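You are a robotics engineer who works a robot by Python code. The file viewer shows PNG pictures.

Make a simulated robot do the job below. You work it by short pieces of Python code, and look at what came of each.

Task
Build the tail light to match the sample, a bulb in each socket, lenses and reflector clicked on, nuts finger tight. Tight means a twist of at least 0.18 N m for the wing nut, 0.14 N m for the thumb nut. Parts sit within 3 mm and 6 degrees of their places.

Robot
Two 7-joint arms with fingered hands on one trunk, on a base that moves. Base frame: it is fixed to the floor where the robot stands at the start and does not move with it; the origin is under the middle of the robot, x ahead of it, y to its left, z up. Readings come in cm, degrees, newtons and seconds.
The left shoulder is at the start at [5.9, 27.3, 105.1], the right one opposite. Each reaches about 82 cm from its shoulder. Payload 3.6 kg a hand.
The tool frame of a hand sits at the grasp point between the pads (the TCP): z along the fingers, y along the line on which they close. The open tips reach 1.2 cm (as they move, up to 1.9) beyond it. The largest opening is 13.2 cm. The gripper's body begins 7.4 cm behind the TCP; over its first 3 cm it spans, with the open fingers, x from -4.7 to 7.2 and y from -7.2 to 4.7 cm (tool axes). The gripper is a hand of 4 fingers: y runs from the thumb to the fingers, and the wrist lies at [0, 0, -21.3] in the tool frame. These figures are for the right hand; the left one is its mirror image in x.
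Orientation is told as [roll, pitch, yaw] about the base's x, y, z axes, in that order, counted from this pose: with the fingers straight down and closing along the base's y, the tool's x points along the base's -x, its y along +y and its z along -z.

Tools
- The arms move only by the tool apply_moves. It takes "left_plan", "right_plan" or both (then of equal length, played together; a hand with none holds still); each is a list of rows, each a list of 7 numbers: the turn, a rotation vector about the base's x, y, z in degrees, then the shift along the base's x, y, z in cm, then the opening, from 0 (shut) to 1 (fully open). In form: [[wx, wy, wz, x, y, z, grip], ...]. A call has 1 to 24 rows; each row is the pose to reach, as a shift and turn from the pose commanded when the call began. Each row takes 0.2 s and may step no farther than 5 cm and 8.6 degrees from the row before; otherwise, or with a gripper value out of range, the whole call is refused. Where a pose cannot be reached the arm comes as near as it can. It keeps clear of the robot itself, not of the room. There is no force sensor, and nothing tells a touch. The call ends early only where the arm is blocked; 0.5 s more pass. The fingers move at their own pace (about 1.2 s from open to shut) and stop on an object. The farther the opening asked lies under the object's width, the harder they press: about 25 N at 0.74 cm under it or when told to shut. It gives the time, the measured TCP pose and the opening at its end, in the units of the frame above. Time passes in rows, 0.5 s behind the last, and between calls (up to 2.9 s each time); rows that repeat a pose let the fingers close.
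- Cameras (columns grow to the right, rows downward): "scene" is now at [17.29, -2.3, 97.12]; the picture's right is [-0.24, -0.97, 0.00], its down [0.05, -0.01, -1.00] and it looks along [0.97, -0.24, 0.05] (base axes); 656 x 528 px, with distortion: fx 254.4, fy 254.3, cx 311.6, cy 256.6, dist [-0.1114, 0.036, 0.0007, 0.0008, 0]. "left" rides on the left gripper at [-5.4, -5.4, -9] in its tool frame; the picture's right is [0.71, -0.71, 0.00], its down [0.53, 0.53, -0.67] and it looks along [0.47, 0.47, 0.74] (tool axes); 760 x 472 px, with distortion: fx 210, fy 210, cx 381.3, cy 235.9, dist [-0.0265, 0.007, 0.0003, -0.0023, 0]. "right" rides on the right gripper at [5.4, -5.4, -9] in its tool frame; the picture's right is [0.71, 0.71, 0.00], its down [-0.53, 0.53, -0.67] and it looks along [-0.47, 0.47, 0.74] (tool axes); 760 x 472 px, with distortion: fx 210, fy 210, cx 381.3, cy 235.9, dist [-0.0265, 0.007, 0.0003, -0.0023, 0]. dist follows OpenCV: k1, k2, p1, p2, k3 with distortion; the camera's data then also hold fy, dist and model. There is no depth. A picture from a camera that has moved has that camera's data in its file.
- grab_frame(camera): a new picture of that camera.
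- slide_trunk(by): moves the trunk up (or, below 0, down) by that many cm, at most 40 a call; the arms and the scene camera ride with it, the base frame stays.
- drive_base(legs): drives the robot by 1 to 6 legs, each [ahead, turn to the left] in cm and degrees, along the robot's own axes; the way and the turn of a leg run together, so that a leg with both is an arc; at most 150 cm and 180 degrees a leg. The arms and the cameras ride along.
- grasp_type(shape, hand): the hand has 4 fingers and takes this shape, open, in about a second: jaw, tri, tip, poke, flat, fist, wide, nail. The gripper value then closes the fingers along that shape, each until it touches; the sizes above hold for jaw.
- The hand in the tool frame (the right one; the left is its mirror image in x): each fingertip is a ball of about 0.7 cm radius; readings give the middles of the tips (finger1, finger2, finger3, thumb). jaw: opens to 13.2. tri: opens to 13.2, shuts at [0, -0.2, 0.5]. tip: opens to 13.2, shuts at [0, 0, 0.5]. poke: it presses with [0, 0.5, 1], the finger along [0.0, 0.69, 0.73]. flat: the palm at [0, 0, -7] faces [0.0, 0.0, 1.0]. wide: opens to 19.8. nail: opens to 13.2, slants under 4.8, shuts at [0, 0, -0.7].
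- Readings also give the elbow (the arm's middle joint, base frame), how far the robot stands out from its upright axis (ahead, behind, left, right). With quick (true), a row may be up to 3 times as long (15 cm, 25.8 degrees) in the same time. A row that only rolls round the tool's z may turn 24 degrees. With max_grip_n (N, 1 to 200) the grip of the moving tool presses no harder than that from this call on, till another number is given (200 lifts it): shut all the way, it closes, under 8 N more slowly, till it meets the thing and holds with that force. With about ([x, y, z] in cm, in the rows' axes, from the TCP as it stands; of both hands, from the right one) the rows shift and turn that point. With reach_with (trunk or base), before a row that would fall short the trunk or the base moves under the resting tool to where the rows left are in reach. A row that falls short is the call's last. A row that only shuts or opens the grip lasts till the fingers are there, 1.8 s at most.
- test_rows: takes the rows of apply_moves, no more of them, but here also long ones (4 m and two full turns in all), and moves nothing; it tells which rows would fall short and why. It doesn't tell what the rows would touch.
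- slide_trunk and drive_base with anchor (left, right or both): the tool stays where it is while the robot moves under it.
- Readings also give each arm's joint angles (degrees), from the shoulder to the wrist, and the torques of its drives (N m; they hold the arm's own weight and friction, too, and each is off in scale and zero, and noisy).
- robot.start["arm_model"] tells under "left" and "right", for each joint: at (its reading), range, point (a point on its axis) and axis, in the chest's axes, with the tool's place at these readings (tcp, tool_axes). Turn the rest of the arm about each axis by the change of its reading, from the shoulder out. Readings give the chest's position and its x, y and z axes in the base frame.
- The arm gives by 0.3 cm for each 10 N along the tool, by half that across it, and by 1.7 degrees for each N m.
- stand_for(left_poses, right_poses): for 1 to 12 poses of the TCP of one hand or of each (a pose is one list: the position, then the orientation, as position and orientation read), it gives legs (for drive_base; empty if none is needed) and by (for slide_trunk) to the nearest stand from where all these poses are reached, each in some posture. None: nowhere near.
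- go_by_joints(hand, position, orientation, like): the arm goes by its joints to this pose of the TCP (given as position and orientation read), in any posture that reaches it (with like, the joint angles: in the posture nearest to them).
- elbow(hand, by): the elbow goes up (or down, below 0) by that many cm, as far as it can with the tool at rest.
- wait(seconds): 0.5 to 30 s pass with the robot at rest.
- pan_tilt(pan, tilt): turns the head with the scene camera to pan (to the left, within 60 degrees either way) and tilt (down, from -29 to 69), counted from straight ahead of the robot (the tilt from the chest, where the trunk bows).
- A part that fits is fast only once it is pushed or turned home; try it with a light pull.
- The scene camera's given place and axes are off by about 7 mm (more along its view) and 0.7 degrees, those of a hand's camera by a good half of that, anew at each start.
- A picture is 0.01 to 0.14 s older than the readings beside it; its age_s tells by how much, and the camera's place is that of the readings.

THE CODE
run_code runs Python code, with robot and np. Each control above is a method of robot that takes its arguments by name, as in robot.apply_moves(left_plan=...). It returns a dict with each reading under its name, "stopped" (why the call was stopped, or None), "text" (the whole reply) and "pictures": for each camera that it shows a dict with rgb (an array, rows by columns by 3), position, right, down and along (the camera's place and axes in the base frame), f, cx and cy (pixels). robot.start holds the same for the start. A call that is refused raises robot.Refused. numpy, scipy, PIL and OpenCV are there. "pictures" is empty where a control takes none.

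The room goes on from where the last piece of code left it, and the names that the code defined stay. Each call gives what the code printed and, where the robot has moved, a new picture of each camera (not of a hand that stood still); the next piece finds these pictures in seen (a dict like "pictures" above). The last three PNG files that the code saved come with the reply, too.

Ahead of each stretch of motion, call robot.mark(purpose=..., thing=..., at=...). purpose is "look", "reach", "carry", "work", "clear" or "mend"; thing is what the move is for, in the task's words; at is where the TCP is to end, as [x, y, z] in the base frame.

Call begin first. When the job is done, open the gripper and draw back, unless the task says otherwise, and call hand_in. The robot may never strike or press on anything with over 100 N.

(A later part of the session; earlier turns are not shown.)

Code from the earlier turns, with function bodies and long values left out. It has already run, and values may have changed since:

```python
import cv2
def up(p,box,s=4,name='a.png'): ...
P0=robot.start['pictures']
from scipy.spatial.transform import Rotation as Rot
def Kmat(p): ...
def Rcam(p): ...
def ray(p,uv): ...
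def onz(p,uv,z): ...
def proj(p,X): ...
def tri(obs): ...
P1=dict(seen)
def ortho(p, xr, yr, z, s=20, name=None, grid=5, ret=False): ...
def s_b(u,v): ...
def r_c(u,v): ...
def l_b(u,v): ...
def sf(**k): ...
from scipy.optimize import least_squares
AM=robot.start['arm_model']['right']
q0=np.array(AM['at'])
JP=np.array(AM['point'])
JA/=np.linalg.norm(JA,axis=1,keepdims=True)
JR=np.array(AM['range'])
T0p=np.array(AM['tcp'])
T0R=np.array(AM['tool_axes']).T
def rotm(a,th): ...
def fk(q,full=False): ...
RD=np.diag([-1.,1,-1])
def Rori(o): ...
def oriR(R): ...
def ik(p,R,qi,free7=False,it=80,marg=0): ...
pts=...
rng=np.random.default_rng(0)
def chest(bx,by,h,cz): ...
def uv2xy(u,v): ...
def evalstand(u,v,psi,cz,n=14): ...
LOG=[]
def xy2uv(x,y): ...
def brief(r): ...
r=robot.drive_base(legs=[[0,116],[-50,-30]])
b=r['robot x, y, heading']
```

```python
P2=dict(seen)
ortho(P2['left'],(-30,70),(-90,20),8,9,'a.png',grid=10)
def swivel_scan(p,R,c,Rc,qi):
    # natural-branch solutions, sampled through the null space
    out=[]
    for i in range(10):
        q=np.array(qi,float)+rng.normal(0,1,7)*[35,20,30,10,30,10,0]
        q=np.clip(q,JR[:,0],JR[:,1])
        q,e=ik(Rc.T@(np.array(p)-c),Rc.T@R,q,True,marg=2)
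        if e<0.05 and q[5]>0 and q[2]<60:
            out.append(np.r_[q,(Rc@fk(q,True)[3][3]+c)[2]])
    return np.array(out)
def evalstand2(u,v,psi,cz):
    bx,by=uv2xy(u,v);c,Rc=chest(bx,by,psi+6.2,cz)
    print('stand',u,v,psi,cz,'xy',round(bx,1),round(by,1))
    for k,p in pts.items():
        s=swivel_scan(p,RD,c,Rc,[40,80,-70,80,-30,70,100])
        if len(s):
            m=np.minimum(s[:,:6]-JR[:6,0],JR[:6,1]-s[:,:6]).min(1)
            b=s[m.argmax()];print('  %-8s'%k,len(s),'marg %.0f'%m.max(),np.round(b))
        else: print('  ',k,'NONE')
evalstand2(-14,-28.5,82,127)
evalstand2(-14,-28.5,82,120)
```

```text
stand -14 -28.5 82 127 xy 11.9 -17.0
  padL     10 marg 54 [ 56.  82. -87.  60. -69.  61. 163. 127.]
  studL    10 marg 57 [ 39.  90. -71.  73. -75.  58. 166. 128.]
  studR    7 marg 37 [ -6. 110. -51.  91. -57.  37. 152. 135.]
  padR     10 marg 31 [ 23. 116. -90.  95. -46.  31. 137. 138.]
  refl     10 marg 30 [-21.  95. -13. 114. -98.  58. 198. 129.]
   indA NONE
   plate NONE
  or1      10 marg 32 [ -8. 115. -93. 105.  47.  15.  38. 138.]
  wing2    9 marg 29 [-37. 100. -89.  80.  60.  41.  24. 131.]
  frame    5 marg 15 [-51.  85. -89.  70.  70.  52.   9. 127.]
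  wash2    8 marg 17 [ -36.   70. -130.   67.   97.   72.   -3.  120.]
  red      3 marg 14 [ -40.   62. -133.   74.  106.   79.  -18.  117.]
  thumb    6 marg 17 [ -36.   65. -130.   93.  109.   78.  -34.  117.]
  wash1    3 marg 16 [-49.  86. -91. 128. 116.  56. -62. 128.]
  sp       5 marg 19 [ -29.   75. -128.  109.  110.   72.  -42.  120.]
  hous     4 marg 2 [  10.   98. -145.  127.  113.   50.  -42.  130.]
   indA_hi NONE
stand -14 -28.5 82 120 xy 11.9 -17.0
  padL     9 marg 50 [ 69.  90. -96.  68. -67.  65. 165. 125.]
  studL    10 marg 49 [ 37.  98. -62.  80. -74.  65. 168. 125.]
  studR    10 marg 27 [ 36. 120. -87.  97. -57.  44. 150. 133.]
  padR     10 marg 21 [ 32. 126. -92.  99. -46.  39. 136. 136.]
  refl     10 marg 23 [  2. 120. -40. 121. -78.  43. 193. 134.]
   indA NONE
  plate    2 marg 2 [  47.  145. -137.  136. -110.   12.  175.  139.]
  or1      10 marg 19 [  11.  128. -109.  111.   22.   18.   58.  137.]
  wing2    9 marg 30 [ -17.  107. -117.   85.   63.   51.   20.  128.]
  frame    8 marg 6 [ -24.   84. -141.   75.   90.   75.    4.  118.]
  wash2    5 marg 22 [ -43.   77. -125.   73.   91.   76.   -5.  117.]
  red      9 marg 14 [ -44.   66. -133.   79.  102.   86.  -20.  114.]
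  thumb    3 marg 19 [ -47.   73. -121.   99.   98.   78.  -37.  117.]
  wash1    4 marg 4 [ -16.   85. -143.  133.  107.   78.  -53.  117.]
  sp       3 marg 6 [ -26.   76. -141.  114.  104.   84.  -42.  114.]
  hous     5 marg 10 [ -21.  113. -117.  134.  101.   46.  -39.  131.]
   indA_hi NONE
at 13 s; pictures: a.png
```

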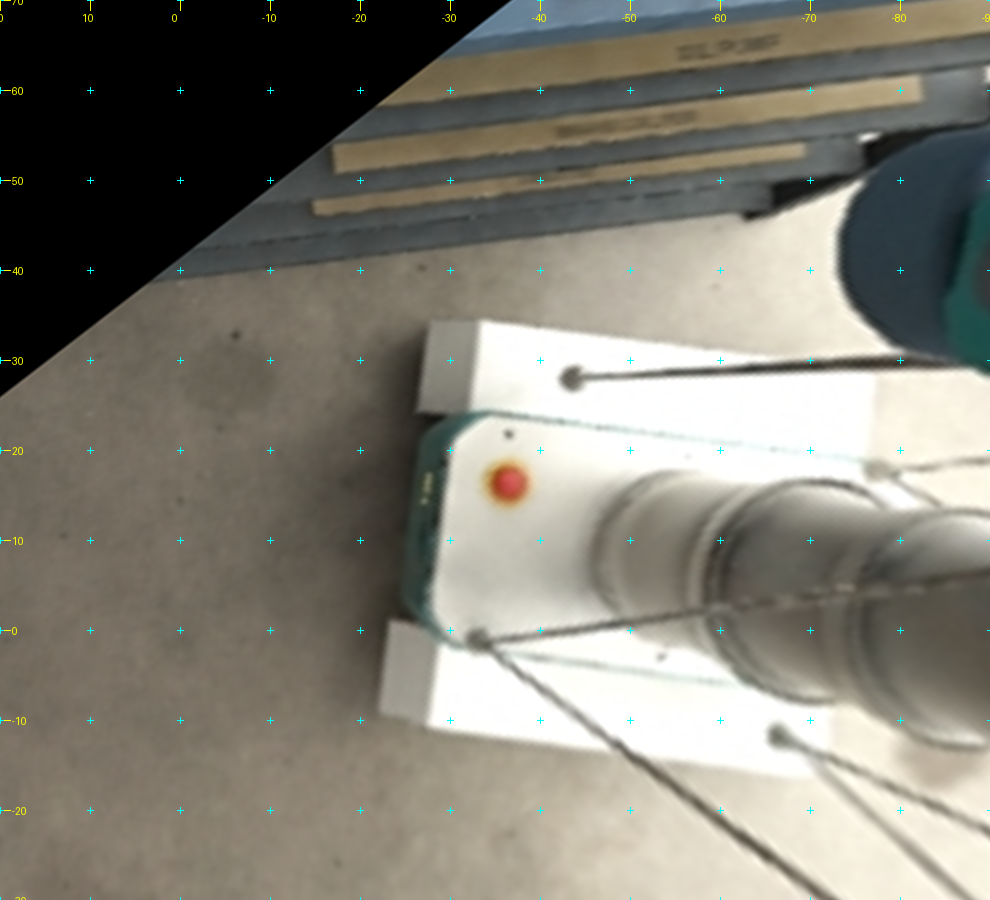

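```python
r=robot.drive_base(legs=[[9,0],[23,6]])
brief(r)
b=r['robot x, y, heading'];print(b,xy2uv(b[0],b[1]),b[2]-6.2)
r=robot.pan_tilt(pan=-60,tilt=25)
brief(r)
```

```text
t 16.5 stop None pos [46.07, 18.99, 139.61] ori [0.1, 0.1, 88.3] open 13.21 jaw
   q [123.0, 79.3, -78.9, 94.7, -53.3, 115.2, 139.4] tau [8.06, -0.99, 3.98, -1.91, -0.08, -0.11, -0.02] elb [63.23, 0.08, 147.3] chest [13.23, -16.2, 127.18]
[13.54, -16.47, 88.3] (np.float64(-13.656402587060498), np.float64(-26.791587642021657)) 82.1
t 18.2 stop None pos [46.08, 19.0, 139.63] ori [0.1, 0.2, 88.3] open 13.21 jaw
   q [123.0, 79.4, -78.9, 94.7, -53.3, 115.2, 139.4] tau [8.61, -1.48, 4.1, -2.01, 0.02, -0.03, -0.03] elb [63.23, 0.08, 147.3] chest [13.26, -16.22, 127.13]
at 18 s; pictures: scene, right, left
```

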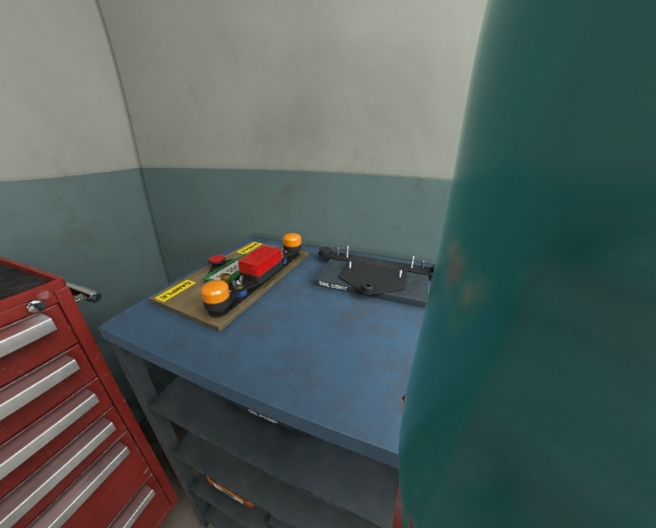

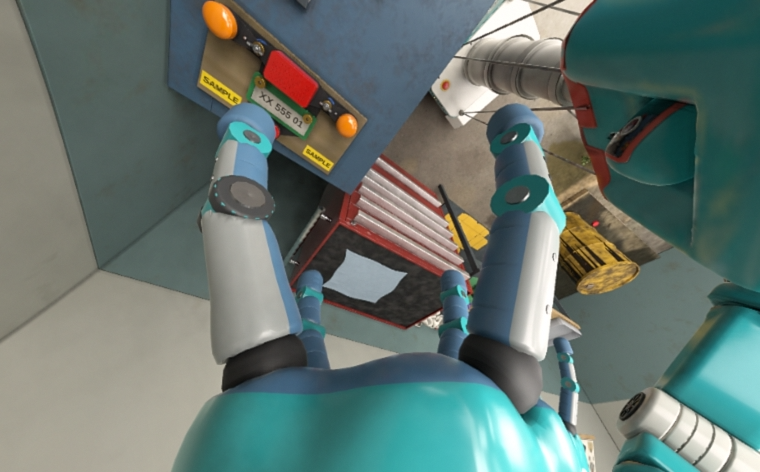

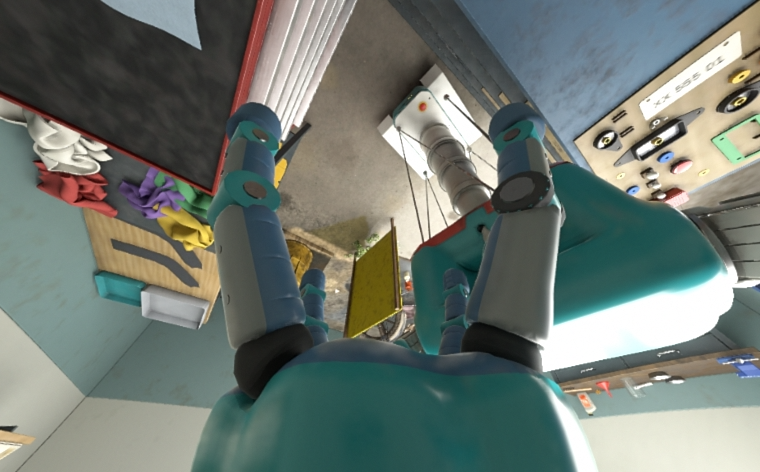

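```python
P3=dict(seen)
ST={'p':np.array(r['right_position'],float),'R':Rori(r['right_orientation']),'g':1.0,'r':r}
def Ry(yaw,tilt=None):
    R=Rot.from_euler('z',yaw,degrees=True).as_matrix()@RD
    if tilt is not None: R=Rot.from_rotvec(tilt,degrees=True).as_matrix()@R
    return R
def sync(r=None):
    r=r or ST['r'];ST['p']=np.array(r['right_position'],float);ST['R']=Rori(r['right_orientation'])
def rec(r,tag=''):
    ST['r']=r
    pic=r.get('pictures',{}).get('right')
    if pic is not None:
        pic=dict(pic);pic['tp']=np.array(r['right_position'],float);pic['tR']=Rori(r['right_orientation']);pic['tag']=tag;pic['r']={k:v for k,v in r.items() if k not in('pictures','text')}
        LOG.append(pic);return pic
def snap(tag=''):
    r=robot.grab_frame(camera='right')
    rr=dict(ST['r']);rr.update({k:v for k,v in r.items() if k!='text'})
    return rec(rr,tag)
def path(wps,vmax=4.0,wmax=7.8,ease=True,nmin=1):
    # wps: list of (p,R,g[,dyaw]); returns list of (p,R,g) rows along a rounded polyline
    P=[ST['p']];Rs=[ST['R']];G=[ST['g']];rv=[]
    for w in wps:
        P.append(np.array(w[0],float) if w[0] is not None else P[-1]);Rn=w[1] if w[1] is not None else Rs[-1]
        rv.append(Rot.from_matrix(Rn@Rs[-1].T).as_rotvec(degrees=True));Rs.append(Rn);G.append(w[2] if w[2] is not None else G[-1])
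    L=np.array([max(np.linalg.norm(P[i+1]-P[i])/vmax,np.linalg.norm(rv[i])/wmax,1e-3) for i in range(len(wps))])
    cum=np.r_[0,np.cumsum(L)];T=cum[-1]
    if ease and T>1.5:
        n=int(np.ceil(T+1));w=np.ones(n);w[0]=w[-1]=0.5;s=np.cumsum(w)/w.sum()*T
    else:
        n=max(nmin,int(np.ceil(T-1e-6)));s=np.arange(1,n+1)/n*T
    out=[]
    for si in s:
        i=min(np.searchsorted(cum,si-1e-9)-1,len(wps)-1);i=max(i,0);f=min(1,(si-cum[i])/L[i])
        out.append((P[i]+(P[i+1]-P[i])*f,Rot.from_rotvec(rv[i]*f,degrees=True).as_matrix()@Rs[i],G[i]+(G[i+1]-G[i])*f))
    return out
def torows(seq,p0=None,R0=None):
    p0=ST['p'] if p0 is None else p0;R0=ST['R'] if R0 is None else R0
    return [[float(x) for x in np.r_[Rot.from_matrix(R@R0.T).as_rotvec(degrees=True),p-p0,np.clip(g,0,1)]] for p,R,g in seq]
def test(wps,**k):
    seq=path(wps,**k)
    if len(seq)>24:
        idx=np.unique(np.round(np.linspace(0,len(seq)-1,24)).astype(int));seq=[seq[i] for i in idx]
    t=robot.test_rows(right_plan=torows(seq));print('TEST',len(seq),t['text']);return t
def play(seq,tag='',quiet=False,**kw):
    while seq:
        n=len(seq);k=n if n<=24 else int(np.ceil(n/np.ceil(n/24)))
        part,seq=seq[:k],seq[k:]
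        r=robot.apply_moves(right_plan=torows(part),**kw)
        ST['p'],ST['R'],ST['g']=part[-1][0].copy(),part[-1][1].copy(),float(np.clip(part[-1][2],0,1))
        rec(r,tag)
        if r['stopped']:
            print('STOPPED',r['text']);sync(r);return r
    if not quiet:
        brief(r);print('   err',np.array(r['right_position'])-ST['p'],Rot.from_matrix(Rori(r['right_orientation'])@ST['R'].T).as_rotvec(degrees=True),'pic',len(LOG)-1)
    return r
def move(wps,tag='',vmax=4.0,wmax=7.8,ease=True,nmin=1,**kw):
    return play(path(wps,vmax,wmax,ease,nmin),tag,**kw)
ortho(P3['right'],(42,84),(22,52),91,30,'a.png')
print('wing near',tri([(P3['right'],(326.5,106)),(P1['scene'],(20+768/6,170+490/6))]))
print('orange near',tri([(P3['right'],(346.5,125)),(P1['scene'],(20+640/6,170+545/6))]))
test([((52,22,104),Ry(40),1)])
```

```text
wing near (array([53.51, 29.36, 91.61]), [array([-0. ,  0.9]), array([ 1.2, -0.1])])
orange near (array([47.66, 28.86, 93.81]), [array([-0.,  1.]), array([ 1.6, -0.2])])
TEST 11 right hand would fall short: row 11 (row 11: joint 3, 7 at its end (1 is at the shoulder); short by 1.8 cm and 3.0 degrees; another posture of the arm reaches the last pose; with reach_with the robot looks for a place from which the rows are in reach)
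right fingertips at the last pose, as now bent (base frame): [[46.4, 17.3, 103.6], [47.3, 27.4, 103.6], [57.5, 26.5, 103.7], [56.6, 16.3, 103.6]]
at 18 s; pictures: scene, a.png
```

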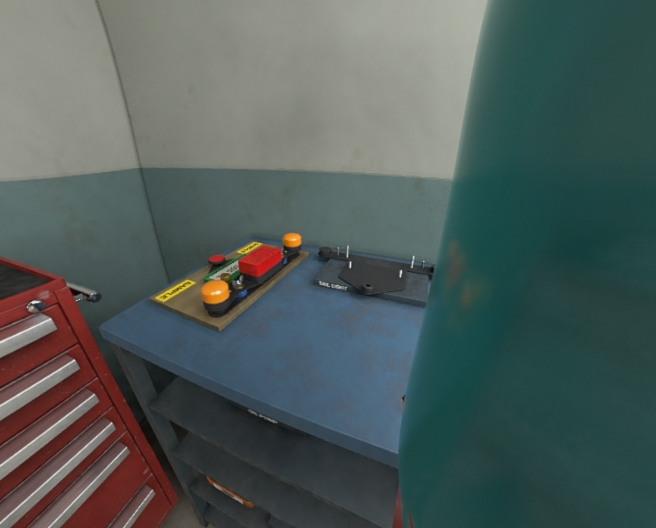

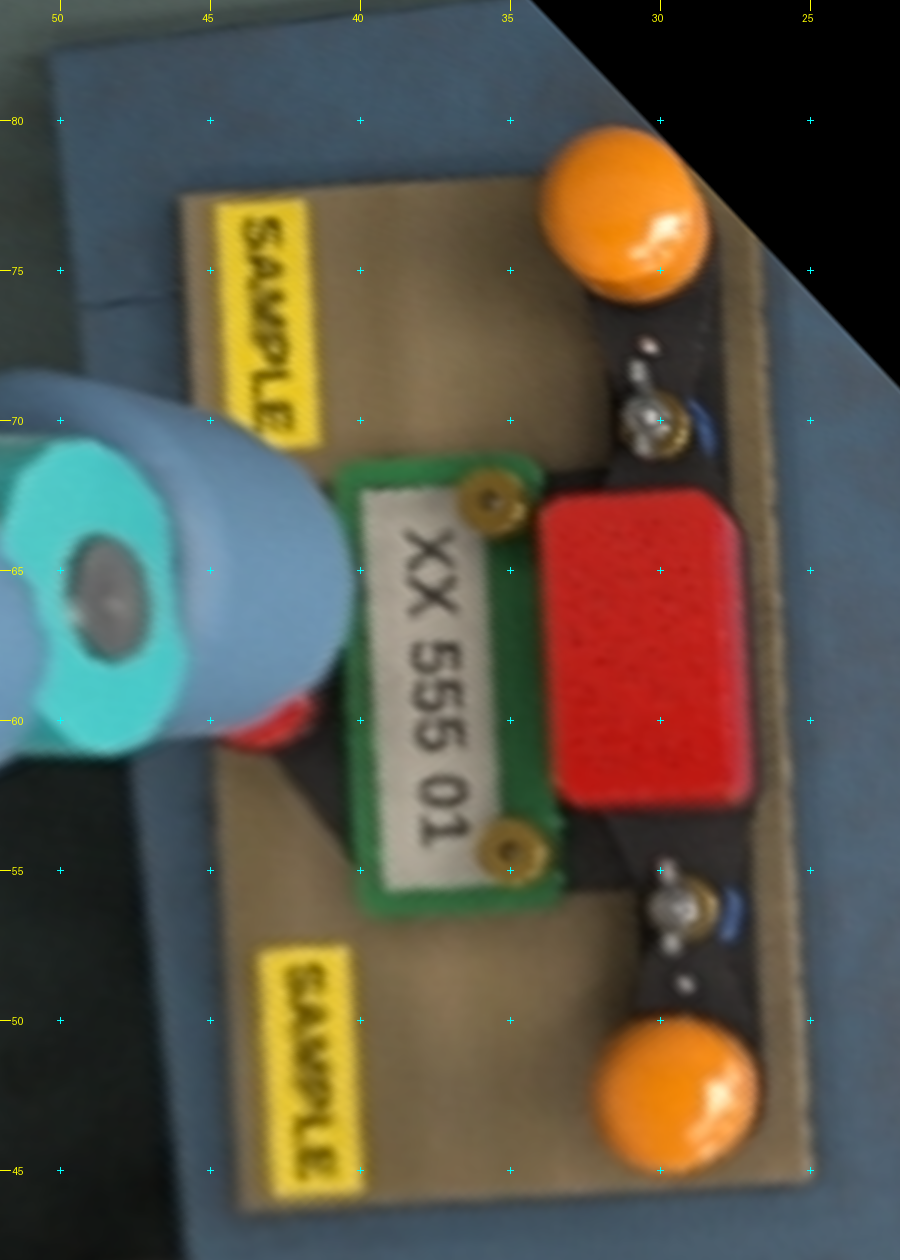

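```python
CAM={'t':np.array([5.4,-5.4,-9.]),'R':np.array([[.7071,.7071,0],[-.5259,.5259,-.6686],[-.4728,.4728,.7437]])}
base_cam={k:P0['right'][k] for k in('f','fy','cx','cy','dist')}
def vcam(p,R):
    c=dict(base_cam);c['position']=np.array(p)+R@CAM['t'];M=CAM['R']@R.T
    c['right'],c['down'],c['along']=M;return c
for p,y in [((49,17,93),110),((49,17,93),125),((49,17,93),140),((52,17,93),140),((55,17,93),160),((53,17,94),70)]:
    c=vcam(p,Ry(y));print(p,y,c['position'],proj(c,[[53.5,29.4,90.5],[51,29.2,90.5],[55.6,35,90],[69.8,30.2,90.5]]).round().tolist())
test([((52,17,93),Ry(140),1)])
```

```text
(49, 17, 93) 110 [ 55.92  13.77 102.  ] [[192.0, 220.0], [225.0, 242.0], [120.0, 221.0], [-3936.0, -2227.0]]
(49, 17, 93) 125 [ 56.52  15.67 102.  ] [[160.0, 173.0], [195.0, 207.0], [48.0, 151.0], [-862241.0, -806520.0]]
(49, 17, 93) 140 [ 56.61  17.67 102.  ] [[133.0, 109.0], [168.0, 160.0], [-68.0, 20.0], [4236481.0, 6828853.0]]
(52, 17, 93) 140 [ 59.61  17.67 102.  ] [[169.0, 168.0], [195.0, 205.0], [33.0, 114.0], [-2204527.0, -3050978.0]]
(55, 17, 93) 160 [ 61.92  20.23 102.  ] [[159.0, 145.0], [172.0, 184.0], [-25.0, 24.0], [-871444.0, -2463173.0]]
(53, 17, 94) 70 [ 56.23  10.08 103.  ] [[326.0, 289.0], [350.0, 294.0], [298.0, 305.0], [138.0, 247.0]]
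TEST 13 every row is in reach
right fingertips at the last pose, as now bent (base frame): [[57.5, 12.3, 92.6], [47.3, 11.4, 92.6], [46.4, 21.5, 92.7], [56.6, 22.5, 92.6]]
at 18 s; pictures: scene
```

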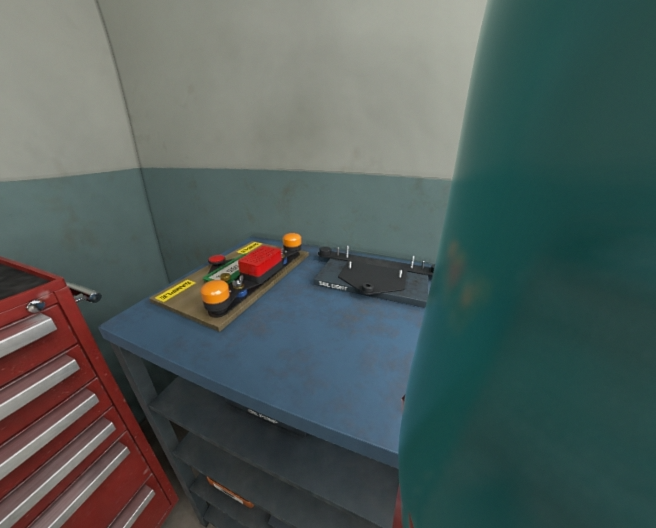

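```python
robot.mark(purpose='look',thing='sample',at=[50,18,93])
r=move([((50,18,93),Ry(140),1)],'sample')
up(LOG[-1],(0,0,280,240),5,'a.png')
```

```text
t 21.9 stop None pos [49.97, 17.97, 93.41] ori [0.1, 0.1, 140.1] open 13.22 jaw
   q [73.1, 78.9, -101.4, 119.9, -101.6, 56.8, 96.6] tau [9.36, 5.05, 4.44, 0.86, 0.04, 0.01, -0.05] elb [68.09, 2.38, 131.06] chest [13.18, -16.3, 127.28]
   err [-0.03 -0.03  0.41] [-0.14 -0.01  0.1 ] pic -1
Traceback (most recent call last):
  File "code15", line 4, in <module>
    up(LOG[-1],(0,0,280,240),5,'a.png')
       ~~~^^^^
IndexError: list index out of range
at 22 s; pictures: scene, right
```

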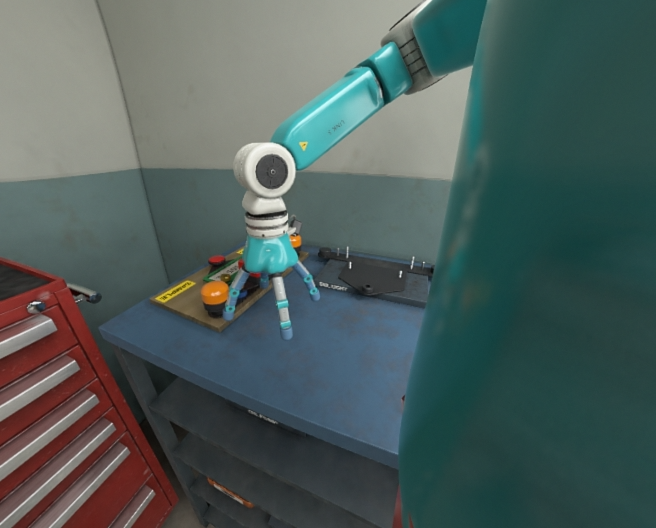

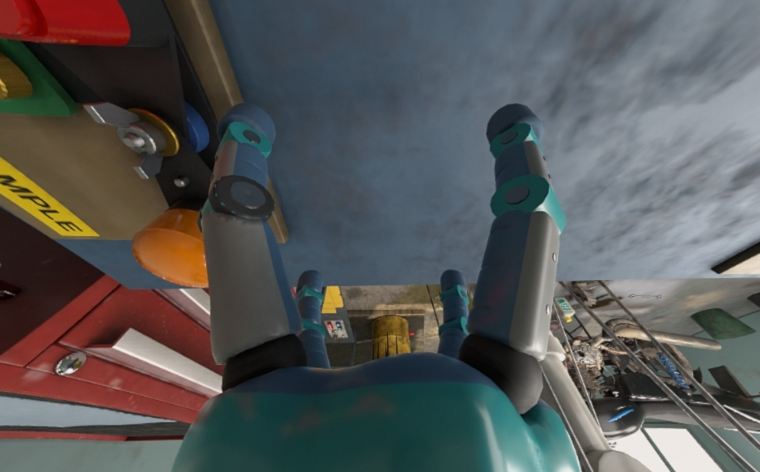

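```python
print(r['pictures'].keys())
g=robot.grab_frame(camera='right');print(g.keys(),g['text']);print({k:v for k,v in g['pictures']['right'].items() if k!='rgb'})
def upg(p,box,s=4,name='a.png',gam=0.6):
    im=p['rgb'] if isinstance(p,dict) else p
    im=(255*(im/255.)**gam).astype(np.uint8);up(im,box,s,name)
ims=[robot.grab_frame(camera='right')['pictures']['right']['rgb'].astype(float) for i in range(6)]
print(np.std(ims,axis=0).mean())
upg(np.mean(ims,0),(60,20,260,240),6,'a.png',0.55)
```

```text
dict_keys([])
dict_keys(['stopped', 'text', 'taken', 'pictures']) taken
{'position': array([ 57.45,  18.48, 102.54]), 'right': array([ 0.09, -1.  ,  0.  ]), 'down': array([-0.74, -0.06,  0.67]), 'along': array([-0.67, -0.06, -0.74]), 'f': 210.0, 'cx': 381.3, 'cy': 235.9, 'fy': 210.0, 'dist': array([-0.03,  0.01,  0.  , -0.  ,  0.  ]), 'model': 'radial', 'age_s': 0.037}
3.316652413721087
at 22 s; pictures: a.png
```

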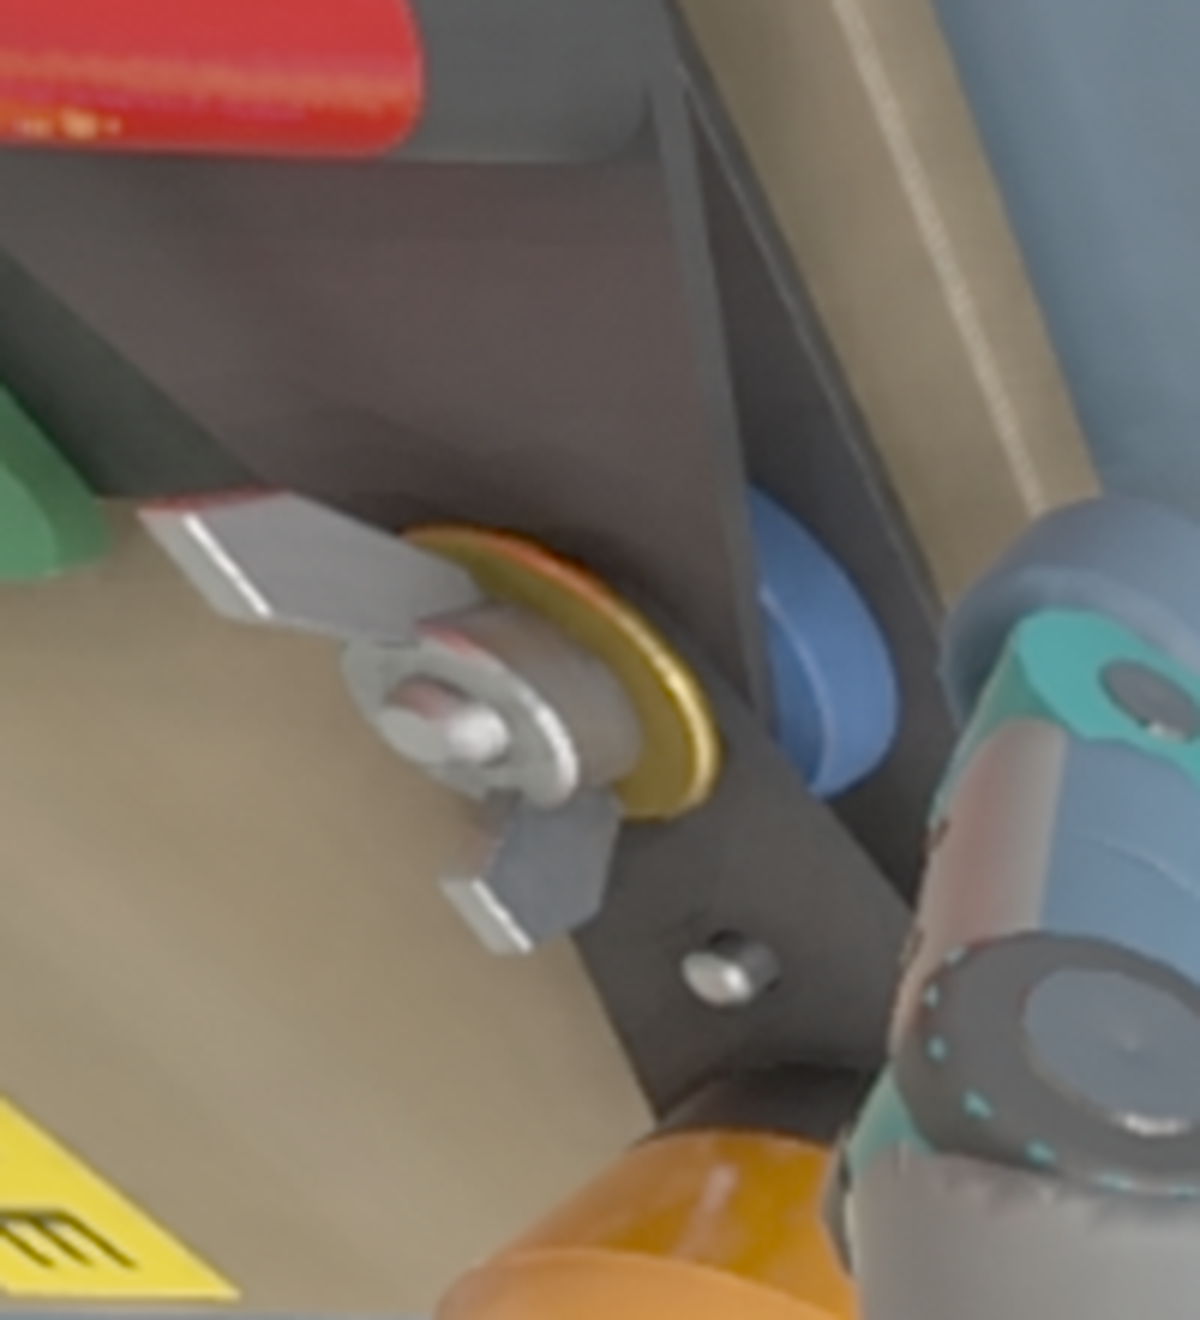

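```python
def snap(tag='',n=6):
    gs=[robot.grab_frame(camera='right')['pictures']['right'] for i in range(n)]
    pic=dict(gs[-1]);pic['rgb']=np.clip(np.mean([g['rgb'].astype(float) for g in gs],0)+.5,0,255).astype(np.uint8)
    r=ST['r'];pic['tp']=np.array(r['right_position'],float);pic['tR']=Rori(r['right_orientation']);pic['tag']=tag;pic['r']={k:v for k,v in r.items() if k not in('pictures','text')}
    pic['cp']=ST['p'].copy();pic['cR']=ST['R'].copy()
    LOG.append(pic);return pic
def rec(r,tag=''):
    ST['r']=r
    if tag: return snap(tag)
pic=snap('sample')
def camtool(p,tp,tR): return tR.T@(p['position']-tp),Rot.from_matrix((Rcam(p)@tR).T@CAM['R']).as_rotvec(degrees=True)
print(camtool(pic,pic['tp'],pic['tR']))
print(camtool(P0['right'],np.array([36.32,-31.97,114.75]),Rori([-.1,0,-.1])))
print(camtool(P1['right'],np.array([36.24,-31.95,139.65]),Rori([.1,.2,-.2])))
print(camtool(P2['right'],np.array([46.19,-16.78,139.52]),Rori([.2,.2,82.2])))
print(camtool(P3['right'],np.array([46.08,19.0,139.63]),Rori([.1,.2,88.3])))
# paint line of the wall
def edge_v(p,u,v0,v1):
    col=p['rgb'][v0:v1,u-2:u+3].astype(float).mean((1,2));d=np.abs(np.diff(cv2.GaussianBlur(col[:,None],(1,5),1)[:,0]));i=d.argmax()
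    return (u,v0+i+0.5)
obs=[(P0['scene'],[edge_v(P0['scene'],u,205,240) for u in(60,120,200,280)]),(P1['scene'],[edge_v(P1['scene'],u,105,135) for u in(150,220,300,370)]),(P3['scene'],[edge_v(P3['scene'],u,160,190) for u in(200,280,360,430)])]
def f(x):
    o=[]
    for p,uvs in obs:
        for uv in uvs:
            d=ray(p,uv)[0];n=np.array([np.cos(x[2]),np.sin(x[2]),0]);t=(x[0]-n@(p['position']-[38.7,0,0]))/(n@d);o.append(p['position'][2]+t*d[2]-x[1])
    return o
s=least_squares(f,[50,110,.1]);print(s.x[:2],np.degrees(s.x[2]),s.fun)
ortho(P2['right'],(55,100),(-25,50),87.6,16,'a.png')
```

```text
(array([ 5.43, -5.17, -9.13]), array([0.08, 0.  , 0.03]))
(array([ 5.47, -5.51, -9.09]), array([-0.14,  0.06, -0.04]))
(array([ 5.4 , -5.44, -9.17]), array([-0.02, -0.01, -0.04]))
(array([ 5.49, -5.31, -9.26]), array([ 0.11, -0.  ,  0.02]))
(array([ 5.59, -5.23, -9.08]), array([0.02, 0.03, 0.07]))
[ 51.6  109.79] 7.299666506564619 [-0.05 -0.07  0.16 -0.02 -0.16  0.28 -0.12 -0.17 -0.04 -0.09  0.08  0.22]
at 22 s; pictures: a.png
```

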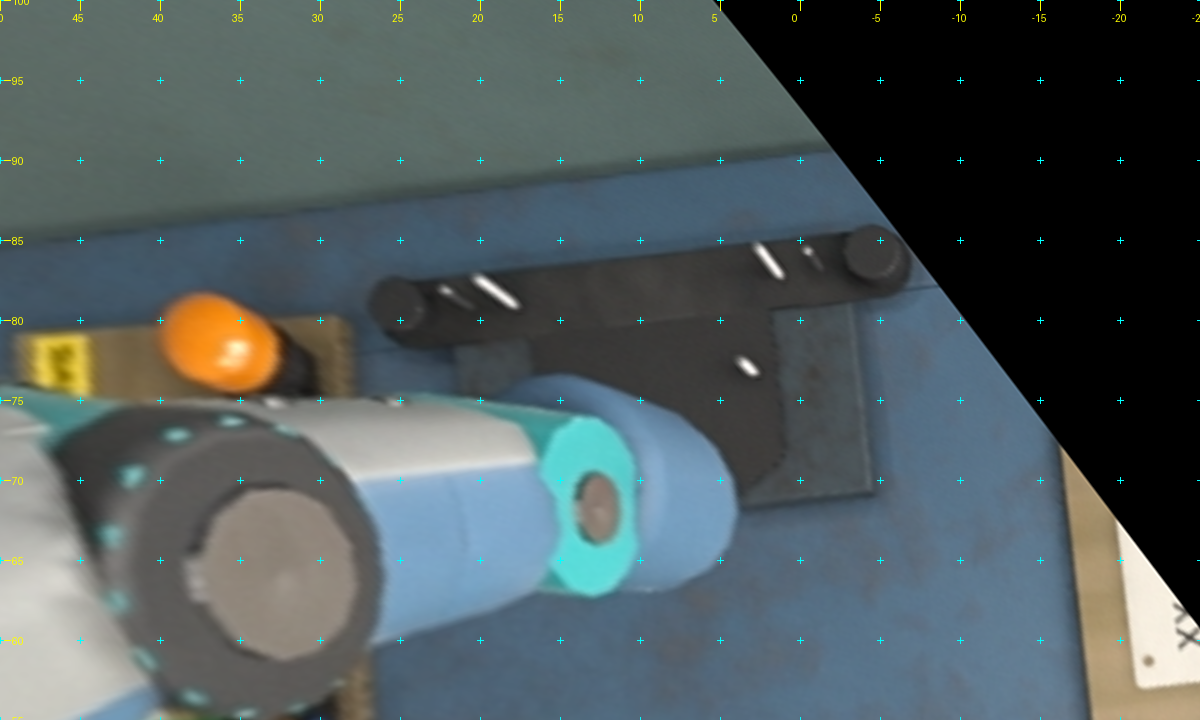

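```python
MASK=np.zeros((472,760),np.uint8)
for poly in [[(198,215),(220,135),(230,103),(262,101),(279,130),(276,215),(305,335),(213,365)],[(484,125),(503,100),(537,106),(550,160),(569,220),(550,360),(461,335),(490,200)],[(295,266),(328,266),(332,370),(295,370)],[(436,266),(472,266),(472,370),(436,370)],[(170,472),(200,390),(215,350),(550,345),(600,472)]]:
    cv2.fillPoly(MASK,[np.array(poly)],1)
FX={'padL':(78.8,22.4,90.5),'pinL':(79,19,91.5),'studL':(79.2,16.3,92.7),'studLb':(79.2,16.3,89.4),'studR':(81,.4,92.7),'studRb':(81,.4,89.4),'pinR':(81.3,-2.3,91.5),'padR':(81.7,-5.7,90.5),'shL':(74,13.6,91),'shR':(75.3,2,91),'boss':(66.6,6.9,90.5)}
def vis(p,yaw,D):
    c=vcam(p,Ry(yaw));o={}
    for k,X in D.items():
        cc=(np.array(X)-c['position'])@Rcam(c).T
        u=proj(c,X)
        if cc[2]>1 and np.hypot(cc[0],cc[1])/cc[2]<2.2 and 8<u[0]<752 and 8<u[1]<464 and not MASK[int(u[1]),int(u[0])]: o[k]=round(cc[2])
    return o
for p,y in [((72,14,99),60),((74,14,99),45),((76,10,99),30),((76,16,99),20),((75,0,99),30),((76,-4,99),20),((76,2,99),0),((78,-4,99),50),((76,-8,99),20),((78,6,99),80)]:
    print(p,y,vis(p,y,FX))
test([((55,17,99),Ry(115),1),((75,14,99),Ry(45),1)])
```

```text
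(72, 14, 99) 60 {'padL': 22, 'pinL': 19, 'studL': 17, 'studLb': 19, 'shL': 17, 'boss': 14}
(74, 14, 99) 45 {'padL': 24, 'pinL': 21, 'studL': 18, 'studLb': 20, 'shL': 17, 'boss': 13}
(76, 10, 99) 30 {'padL': 27, 'pinL': 24, 'studL': 21, 'studLb': 24, 'studR': 11, 'studRb': 14, 'shL': 20, 'shR': 12, 'boss': 14}
(76, 16, 99) 20 {'padL': 23, 'pinL': 20, 'studL': 18, 'studLb': 20, 'shL': 16}
(75, 0, 99) 30 {'padL': 33, 'pinL': 30, 'studL': 28, 'studLb': 30, 'studR': 18, 'studRb': 20, 'pinR': 17, 'padR': 16, 'shL': 26, 'shR': 19, 'boss': 21}
(76, -4, 99) 20 {'padL': 35, 'pinL': 32, 'studL': 30, 'studLb': 32, 'studR': 21, 'studRb': 23, 'pinR': 20, 'padR': 19, 'shR': 21}
(76, 2, 99) 0 {'studLb': 27, 'studR': 18, 'studRb': 21, 'pinR': 18, 'shL': 22, 'shR': 17}
(78, -4, 99) 50 {'padL': 36, 'pinL': 33, 'studL': 30, 'studLb': 32, 'studR': 19, 'studRb': 22, 'pinR': 18, 'padR': 17, 'shL': 30, 'shR': 22, 'boss': 26}
(76, -8, 99) 20 {'pinL': 35, 'studL': 32, 'studLb': 35, 'studR': 23, 'studRb': 25, 'pinR': 22, 'padR': 21, 'shR': 24}
(78, 6, 99) 80 {'padL': 27, 'pinL': 24, 'studL': 22, 'studLb': 24, 'studR': 12, 'studRb': 15, 'pinR': 12, 'shL': 23, 'shR': 17, 'boss': 23}
TEST 14 every row is in reach
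right fingertips at the last pose, as now bent (base frame): [[69.9, 8.8, 98.6], [69.9, 19.0, 98.6], [80.0, 19.0, 98.7], [80.1, 8.7, 98.6]]
at 22 s; pictures: scene
```

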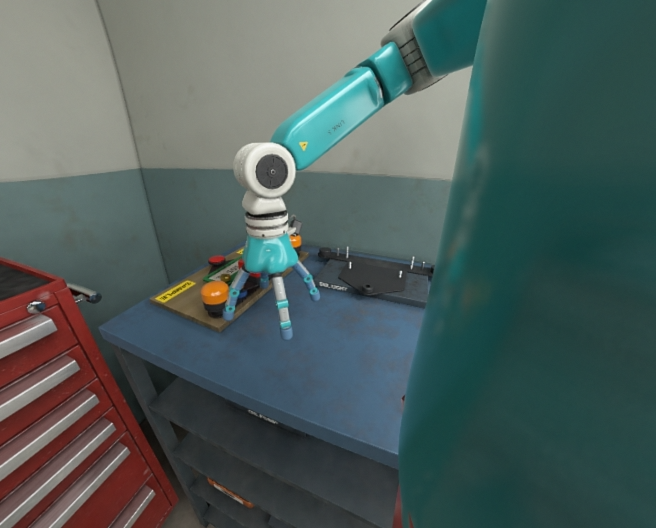

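```python
robot.mark(purpose='look',thing='studs of the tail light bracket',at=[75,0,98])
r=move([((55,17,98),Ry(115),1),((75,13,98),Ry(45),1)],'fixA')
r=move([((75,-1,98),Ry(30),1)],'fixB')
upg(LOG[-2],(0,0,760,472),2,'a.png',0.7);upg(LOG[-1],(0,0,760,472),2,'b.png',0.7)
for p in LOG: print(p['tag'],camtool(p,p['tp'],p['tR']),camtool(p,p['cp'],p['cR']))
```

```text
t 25.3 stop None pos [75.04, 13.05, 98.13] ori [-0.1, 0.0, 45.0] open 13.22 jaw
   q [64.7, 105.7, -98.7, 98.5, -75.8, 54.4, 133.7] tau [5.43, 6.32, 4.69, -1.19, 0.1, 0.05, -0.05] elb [71.76, -10.78, 135.74] chest [13.17, -16.31, 127.28]
   err [0.04 0.05 0.13] [-0.07 -0.07  0.  ] pic 1
t 26.7 stop None pos [74.84, -1.12, 98.31] ori [0.0, -0.1, 29.8] open 13.22 jaw
   q [64.2, 126.7, -110.4, 116.2, -80.4, 45.3, 142.7] tau [0.61, 5.91, 4.06, -0.6, -0.07, -0.07, 0.0] elb [69.12, -21.53, 139.55] chest [13.36, -16.12, 126.97]
   err [-0.16 -0.12  0.31] [ 0.05 -0.09 -0.2 ] pic 2
sample (array([ 5.43, -5.17, -9.13]), array([0.08, 0.  , 0.03])) (array([ 5.4 , -5.16, -9.54]), array([-0.02,  0.1 , -0.07]))
fixA (array([ 5.49, -5.56, -9.25]), array([-0.06, -0.08,  0.02])) (array([ 5.42, -5.54, -9.39]), array([ 0.04, -0.08,  0.02]))
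fixB (array([ 5.42, -5.43, -9.13]), array([-0.  ,  0.08,  0.05])) (array([ 5.65, -5.43, -9.43]), array([-0.  , -0.02,  0.25]))
at 27 s; pictures: scene, right, a.png, b.png
```

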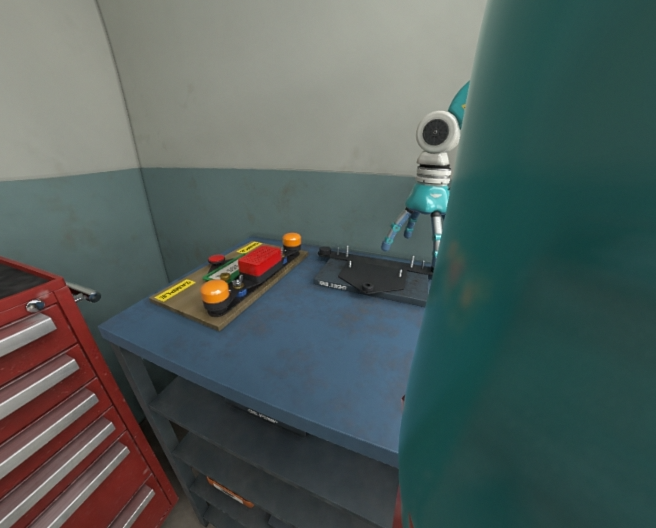

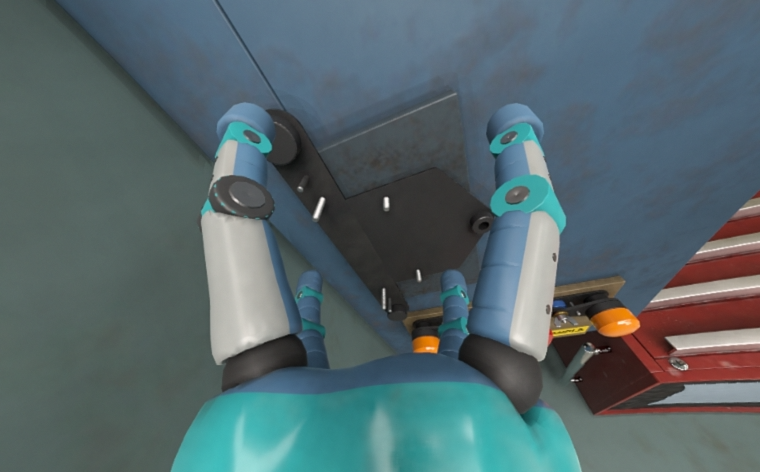

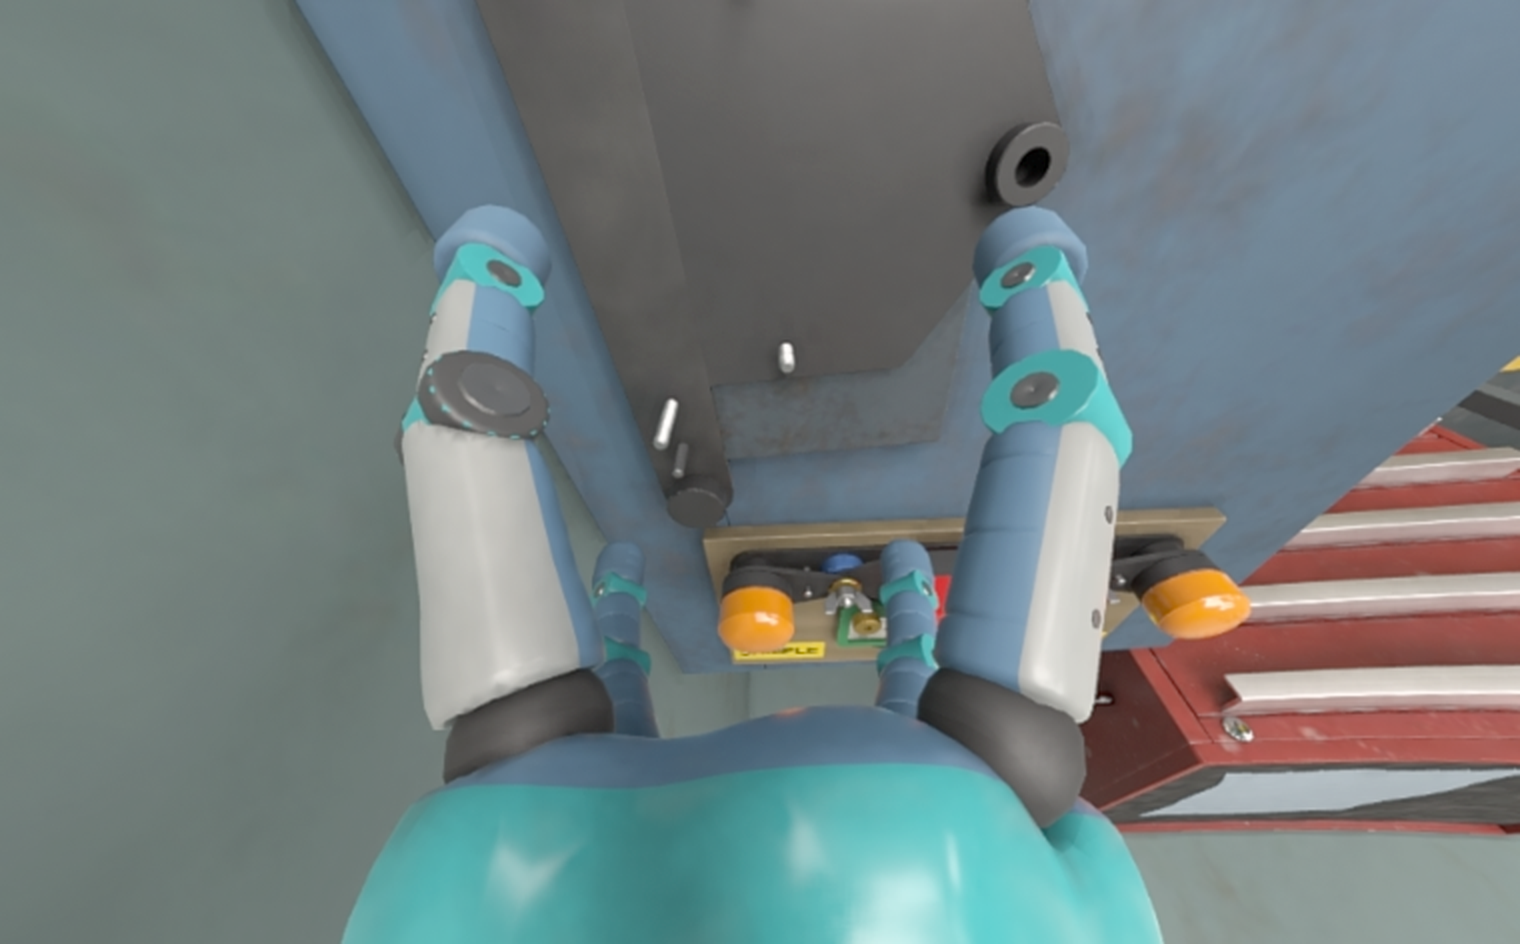

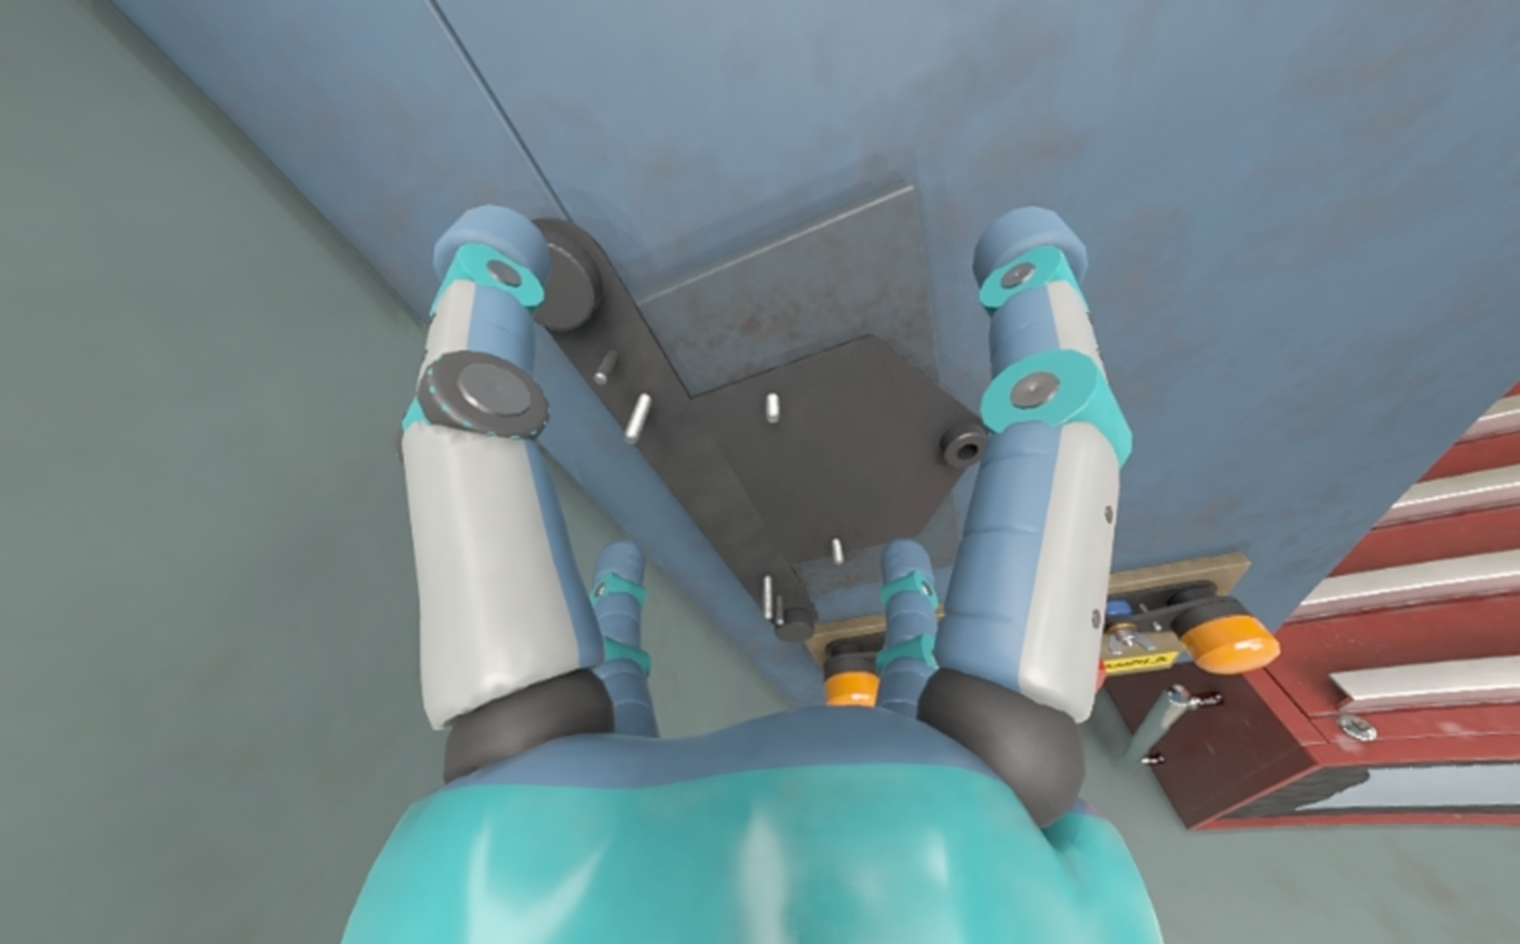

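```python
def tst(wps,**k):
    seq=path(wps,**k)
    if len(seq)>24:
        idx=np.unique(np.round(np.linspace(0,len(seq)-1,24)).astype(int));seq=[seq[i] for i in idx]
    t=robot.test_rows(right_plan=torows(seq));print('TEST',len(seq),t['text'].split('\nright fingertips')[0]);return t
test=tst
t=test([((75,-24,101),Ry(-40),1)])
print(t.keys())
test([((75,-24,101),Ry(-40),1),((72,-42,101),Ry(-90),1),((60.3,-43.3,97),Ry(-100),1),((60.3,-43.3,89),Ry(-100),1)])
test([((78,-24,101),Ry(-40),1),((72,-42,101),Ry(-90),1),((51.8,-50.2,97),Ry(-100),1),((51.8,-50.2,89),Ry(-100),1)])
PT={'plateA':(58.5,-21.7,88.2),'plateB':(70.3,-20.4,88.2),'plateC':(57.5,-27,88.2),'plateD':(72,-25.5,88.2),'wing1':(59,-29,89),'th1':(72.5,-30,89),'or1':(77,-22.5,90),'or2':(77.5,-29.7,90),'indB':(73,-37,89),'wing2':(81,-39,89),'hous':(59,-35,89),'sp1':(60.3,-43.3,89),'sp2':(51.8,-50.2,89),'refl':(63.5,-50,89),'b1':(56,-45.8,90),'b2':(56.5,-51.7,90),'b3':(57.3,-57.7,90),'w1':(50,-41.5,88.2),'w2':(68,-58.6,88.2),'frA':(71,-47.5,88.5),'frB':(74.5,-59,88.5),'th2':(52.3,-57.3,89),'red':(58,-62,90),'indA':(49.3,-24.5,89)}
for p,y in [((72,-26,99),-40),((72,-30,99),-70),((72,-32,99),-100),((70,-45,99),-90),((68,-48,99),-120)]: print(p,y,vis(p,y,PT))
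```

```text
TEST 10 every row is in reach
dict_keys(['stopped', 'text', 'every row is in reach', 'right fingertips at the last pose, as now bent (base frame)', 'pictures'])
TEST 22 every row is in reach
TEST 24 every row is in reach
(72, -26, 99) -40 {'plateB': 19, 'plateD': 20, 'th1': 19, 'or1': 22, 'or2': 22, 'frA': 18, 'frB': 19}
(72, -30, 99) -70 {'plateB': 16, 'plateD': 19, 'th1': 20, 'or1': 19, 'or2': 22, 'indB': 22, 'wing2': 27, 'sp1': 16, 'refl': 20, 'b1': 13, 'b2': 15, 'w2': 25}
(72, -32, 99) -100 {'plateD': 16, 'th1': 18, 'or1': 15, 'or2': 19, 'indB': 22, 'wing2': 27, 'hous': 16, 'sp2': 21, 'b1': 20, 'b2': 23, 'b3': 27, 'w1': 17, 'frA': 28, 'th2': 26, 'red': 30}
(70, -45, 99) -90 {'th1': 13, 'or2': 15, 'indB': 17, 'sp1': 14, 'sp2': 13, 'refl': 19, 'b1': 12, 'b2': 15, 'b3': 18, 'w2': 25, 'frA': 21, 'frB': 28, 'th2': 17, 'red': 21}
(68, -48, 99) -120 {'indB': 13, 'wing2': 16, 'sp1': 15, 'sp2': 18, 'refl': 20, 'b1': 15, 'w2': 27, 'frA': 20, 'frB': 28}
at 27 s; pictures: scene
```

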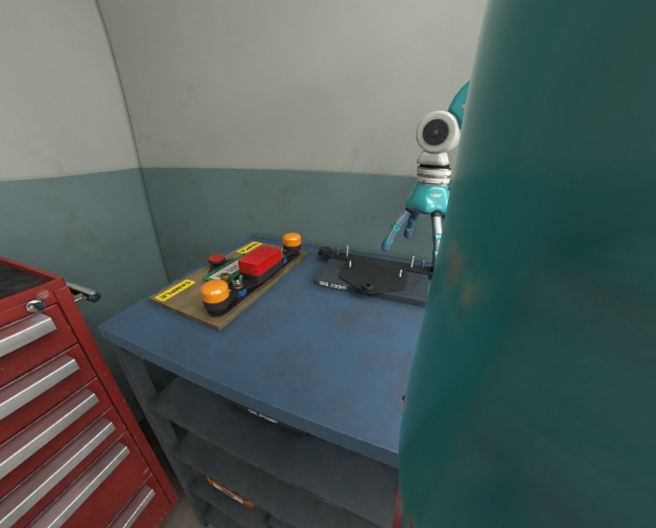

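```python
robot.mark(purpose='reach',thing='first spacer',at=[60.3,-43.3,97])
r=move([((76,-18,99),Ry(-30),1),((73,-31,99),Ry(-85),1)],'partsA')
r=move([((60.5,-43.3,97),Ry(-100),0.8)],'partsB')
upg(LOG[-2],(0,0,760,472),2,'a.png',0.9);upg(LOG[-1],(0,0,760,472),2,'b.png',0.9)
for p in LOG[-2:]: print(p['tag'],camtool(p,p['tp'],p['tR']),camtool(p,p['cp'],p['cR']))
print(r['right_fingertips'])
```

```text
t 30.3 stop None pos [72.9, -31.09, 99.1] ori [0.1, 0.0, -84.9] open 13.22 jaw
   q [38.6, 144.6, -140.2, 116.2, -11.5, 17.6, 156.2] tau [-5.04, 6.94, 0.54, -1.76, -0.09, 0.0, -0.03] elb [62.34, -26.95, 147.15] chest [13.26, -16.24, 127.21]
   err [-0.1  -0.09  0.1 ] [ 0.01 -0.1   0.1 ] pic 3
t 33.3 stop None pos [60.39, -43.45, 97.23] ori [0.0, -0.2, -99.9] open 10.49 jaw
   q [-13.7, 99.2, -142.5, 120.9, 94.2, 64.5, 66.6] tau [-4.74, 10.71, -4.84, 0.2, -0.04, -0.08, 0.0] elb [72.07, -20.06, 131.18] chest [13.26, -16.2, 127.11]
   err [-0.11 -0.15  0.23] [-0.2   0.03  0.1 ] pic 4
partsA (array([ 5.04, -5.44, -9.23]), array([-0.09,  0.03,  0.02])) (array([ 4.95, -5.57, -9.32]), array([-0.19,  0.03, -0.08]))
partsB (array([ 5.4 , -5.3 , -9.15]), array([-0.02,  0.  , -0.03])) (array([ 5.25, -5.39, -9.36]), array([-0.02, -0.2 , -0.13]))
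[[5.95, -0.02, 0.54], [0.08, 5.93, 0.51], [-5.94, 0.05, 0.6], [-0.01, -6.04, 0.46]]
at 33 s; pictures: scene, right, a.png, b.png
```

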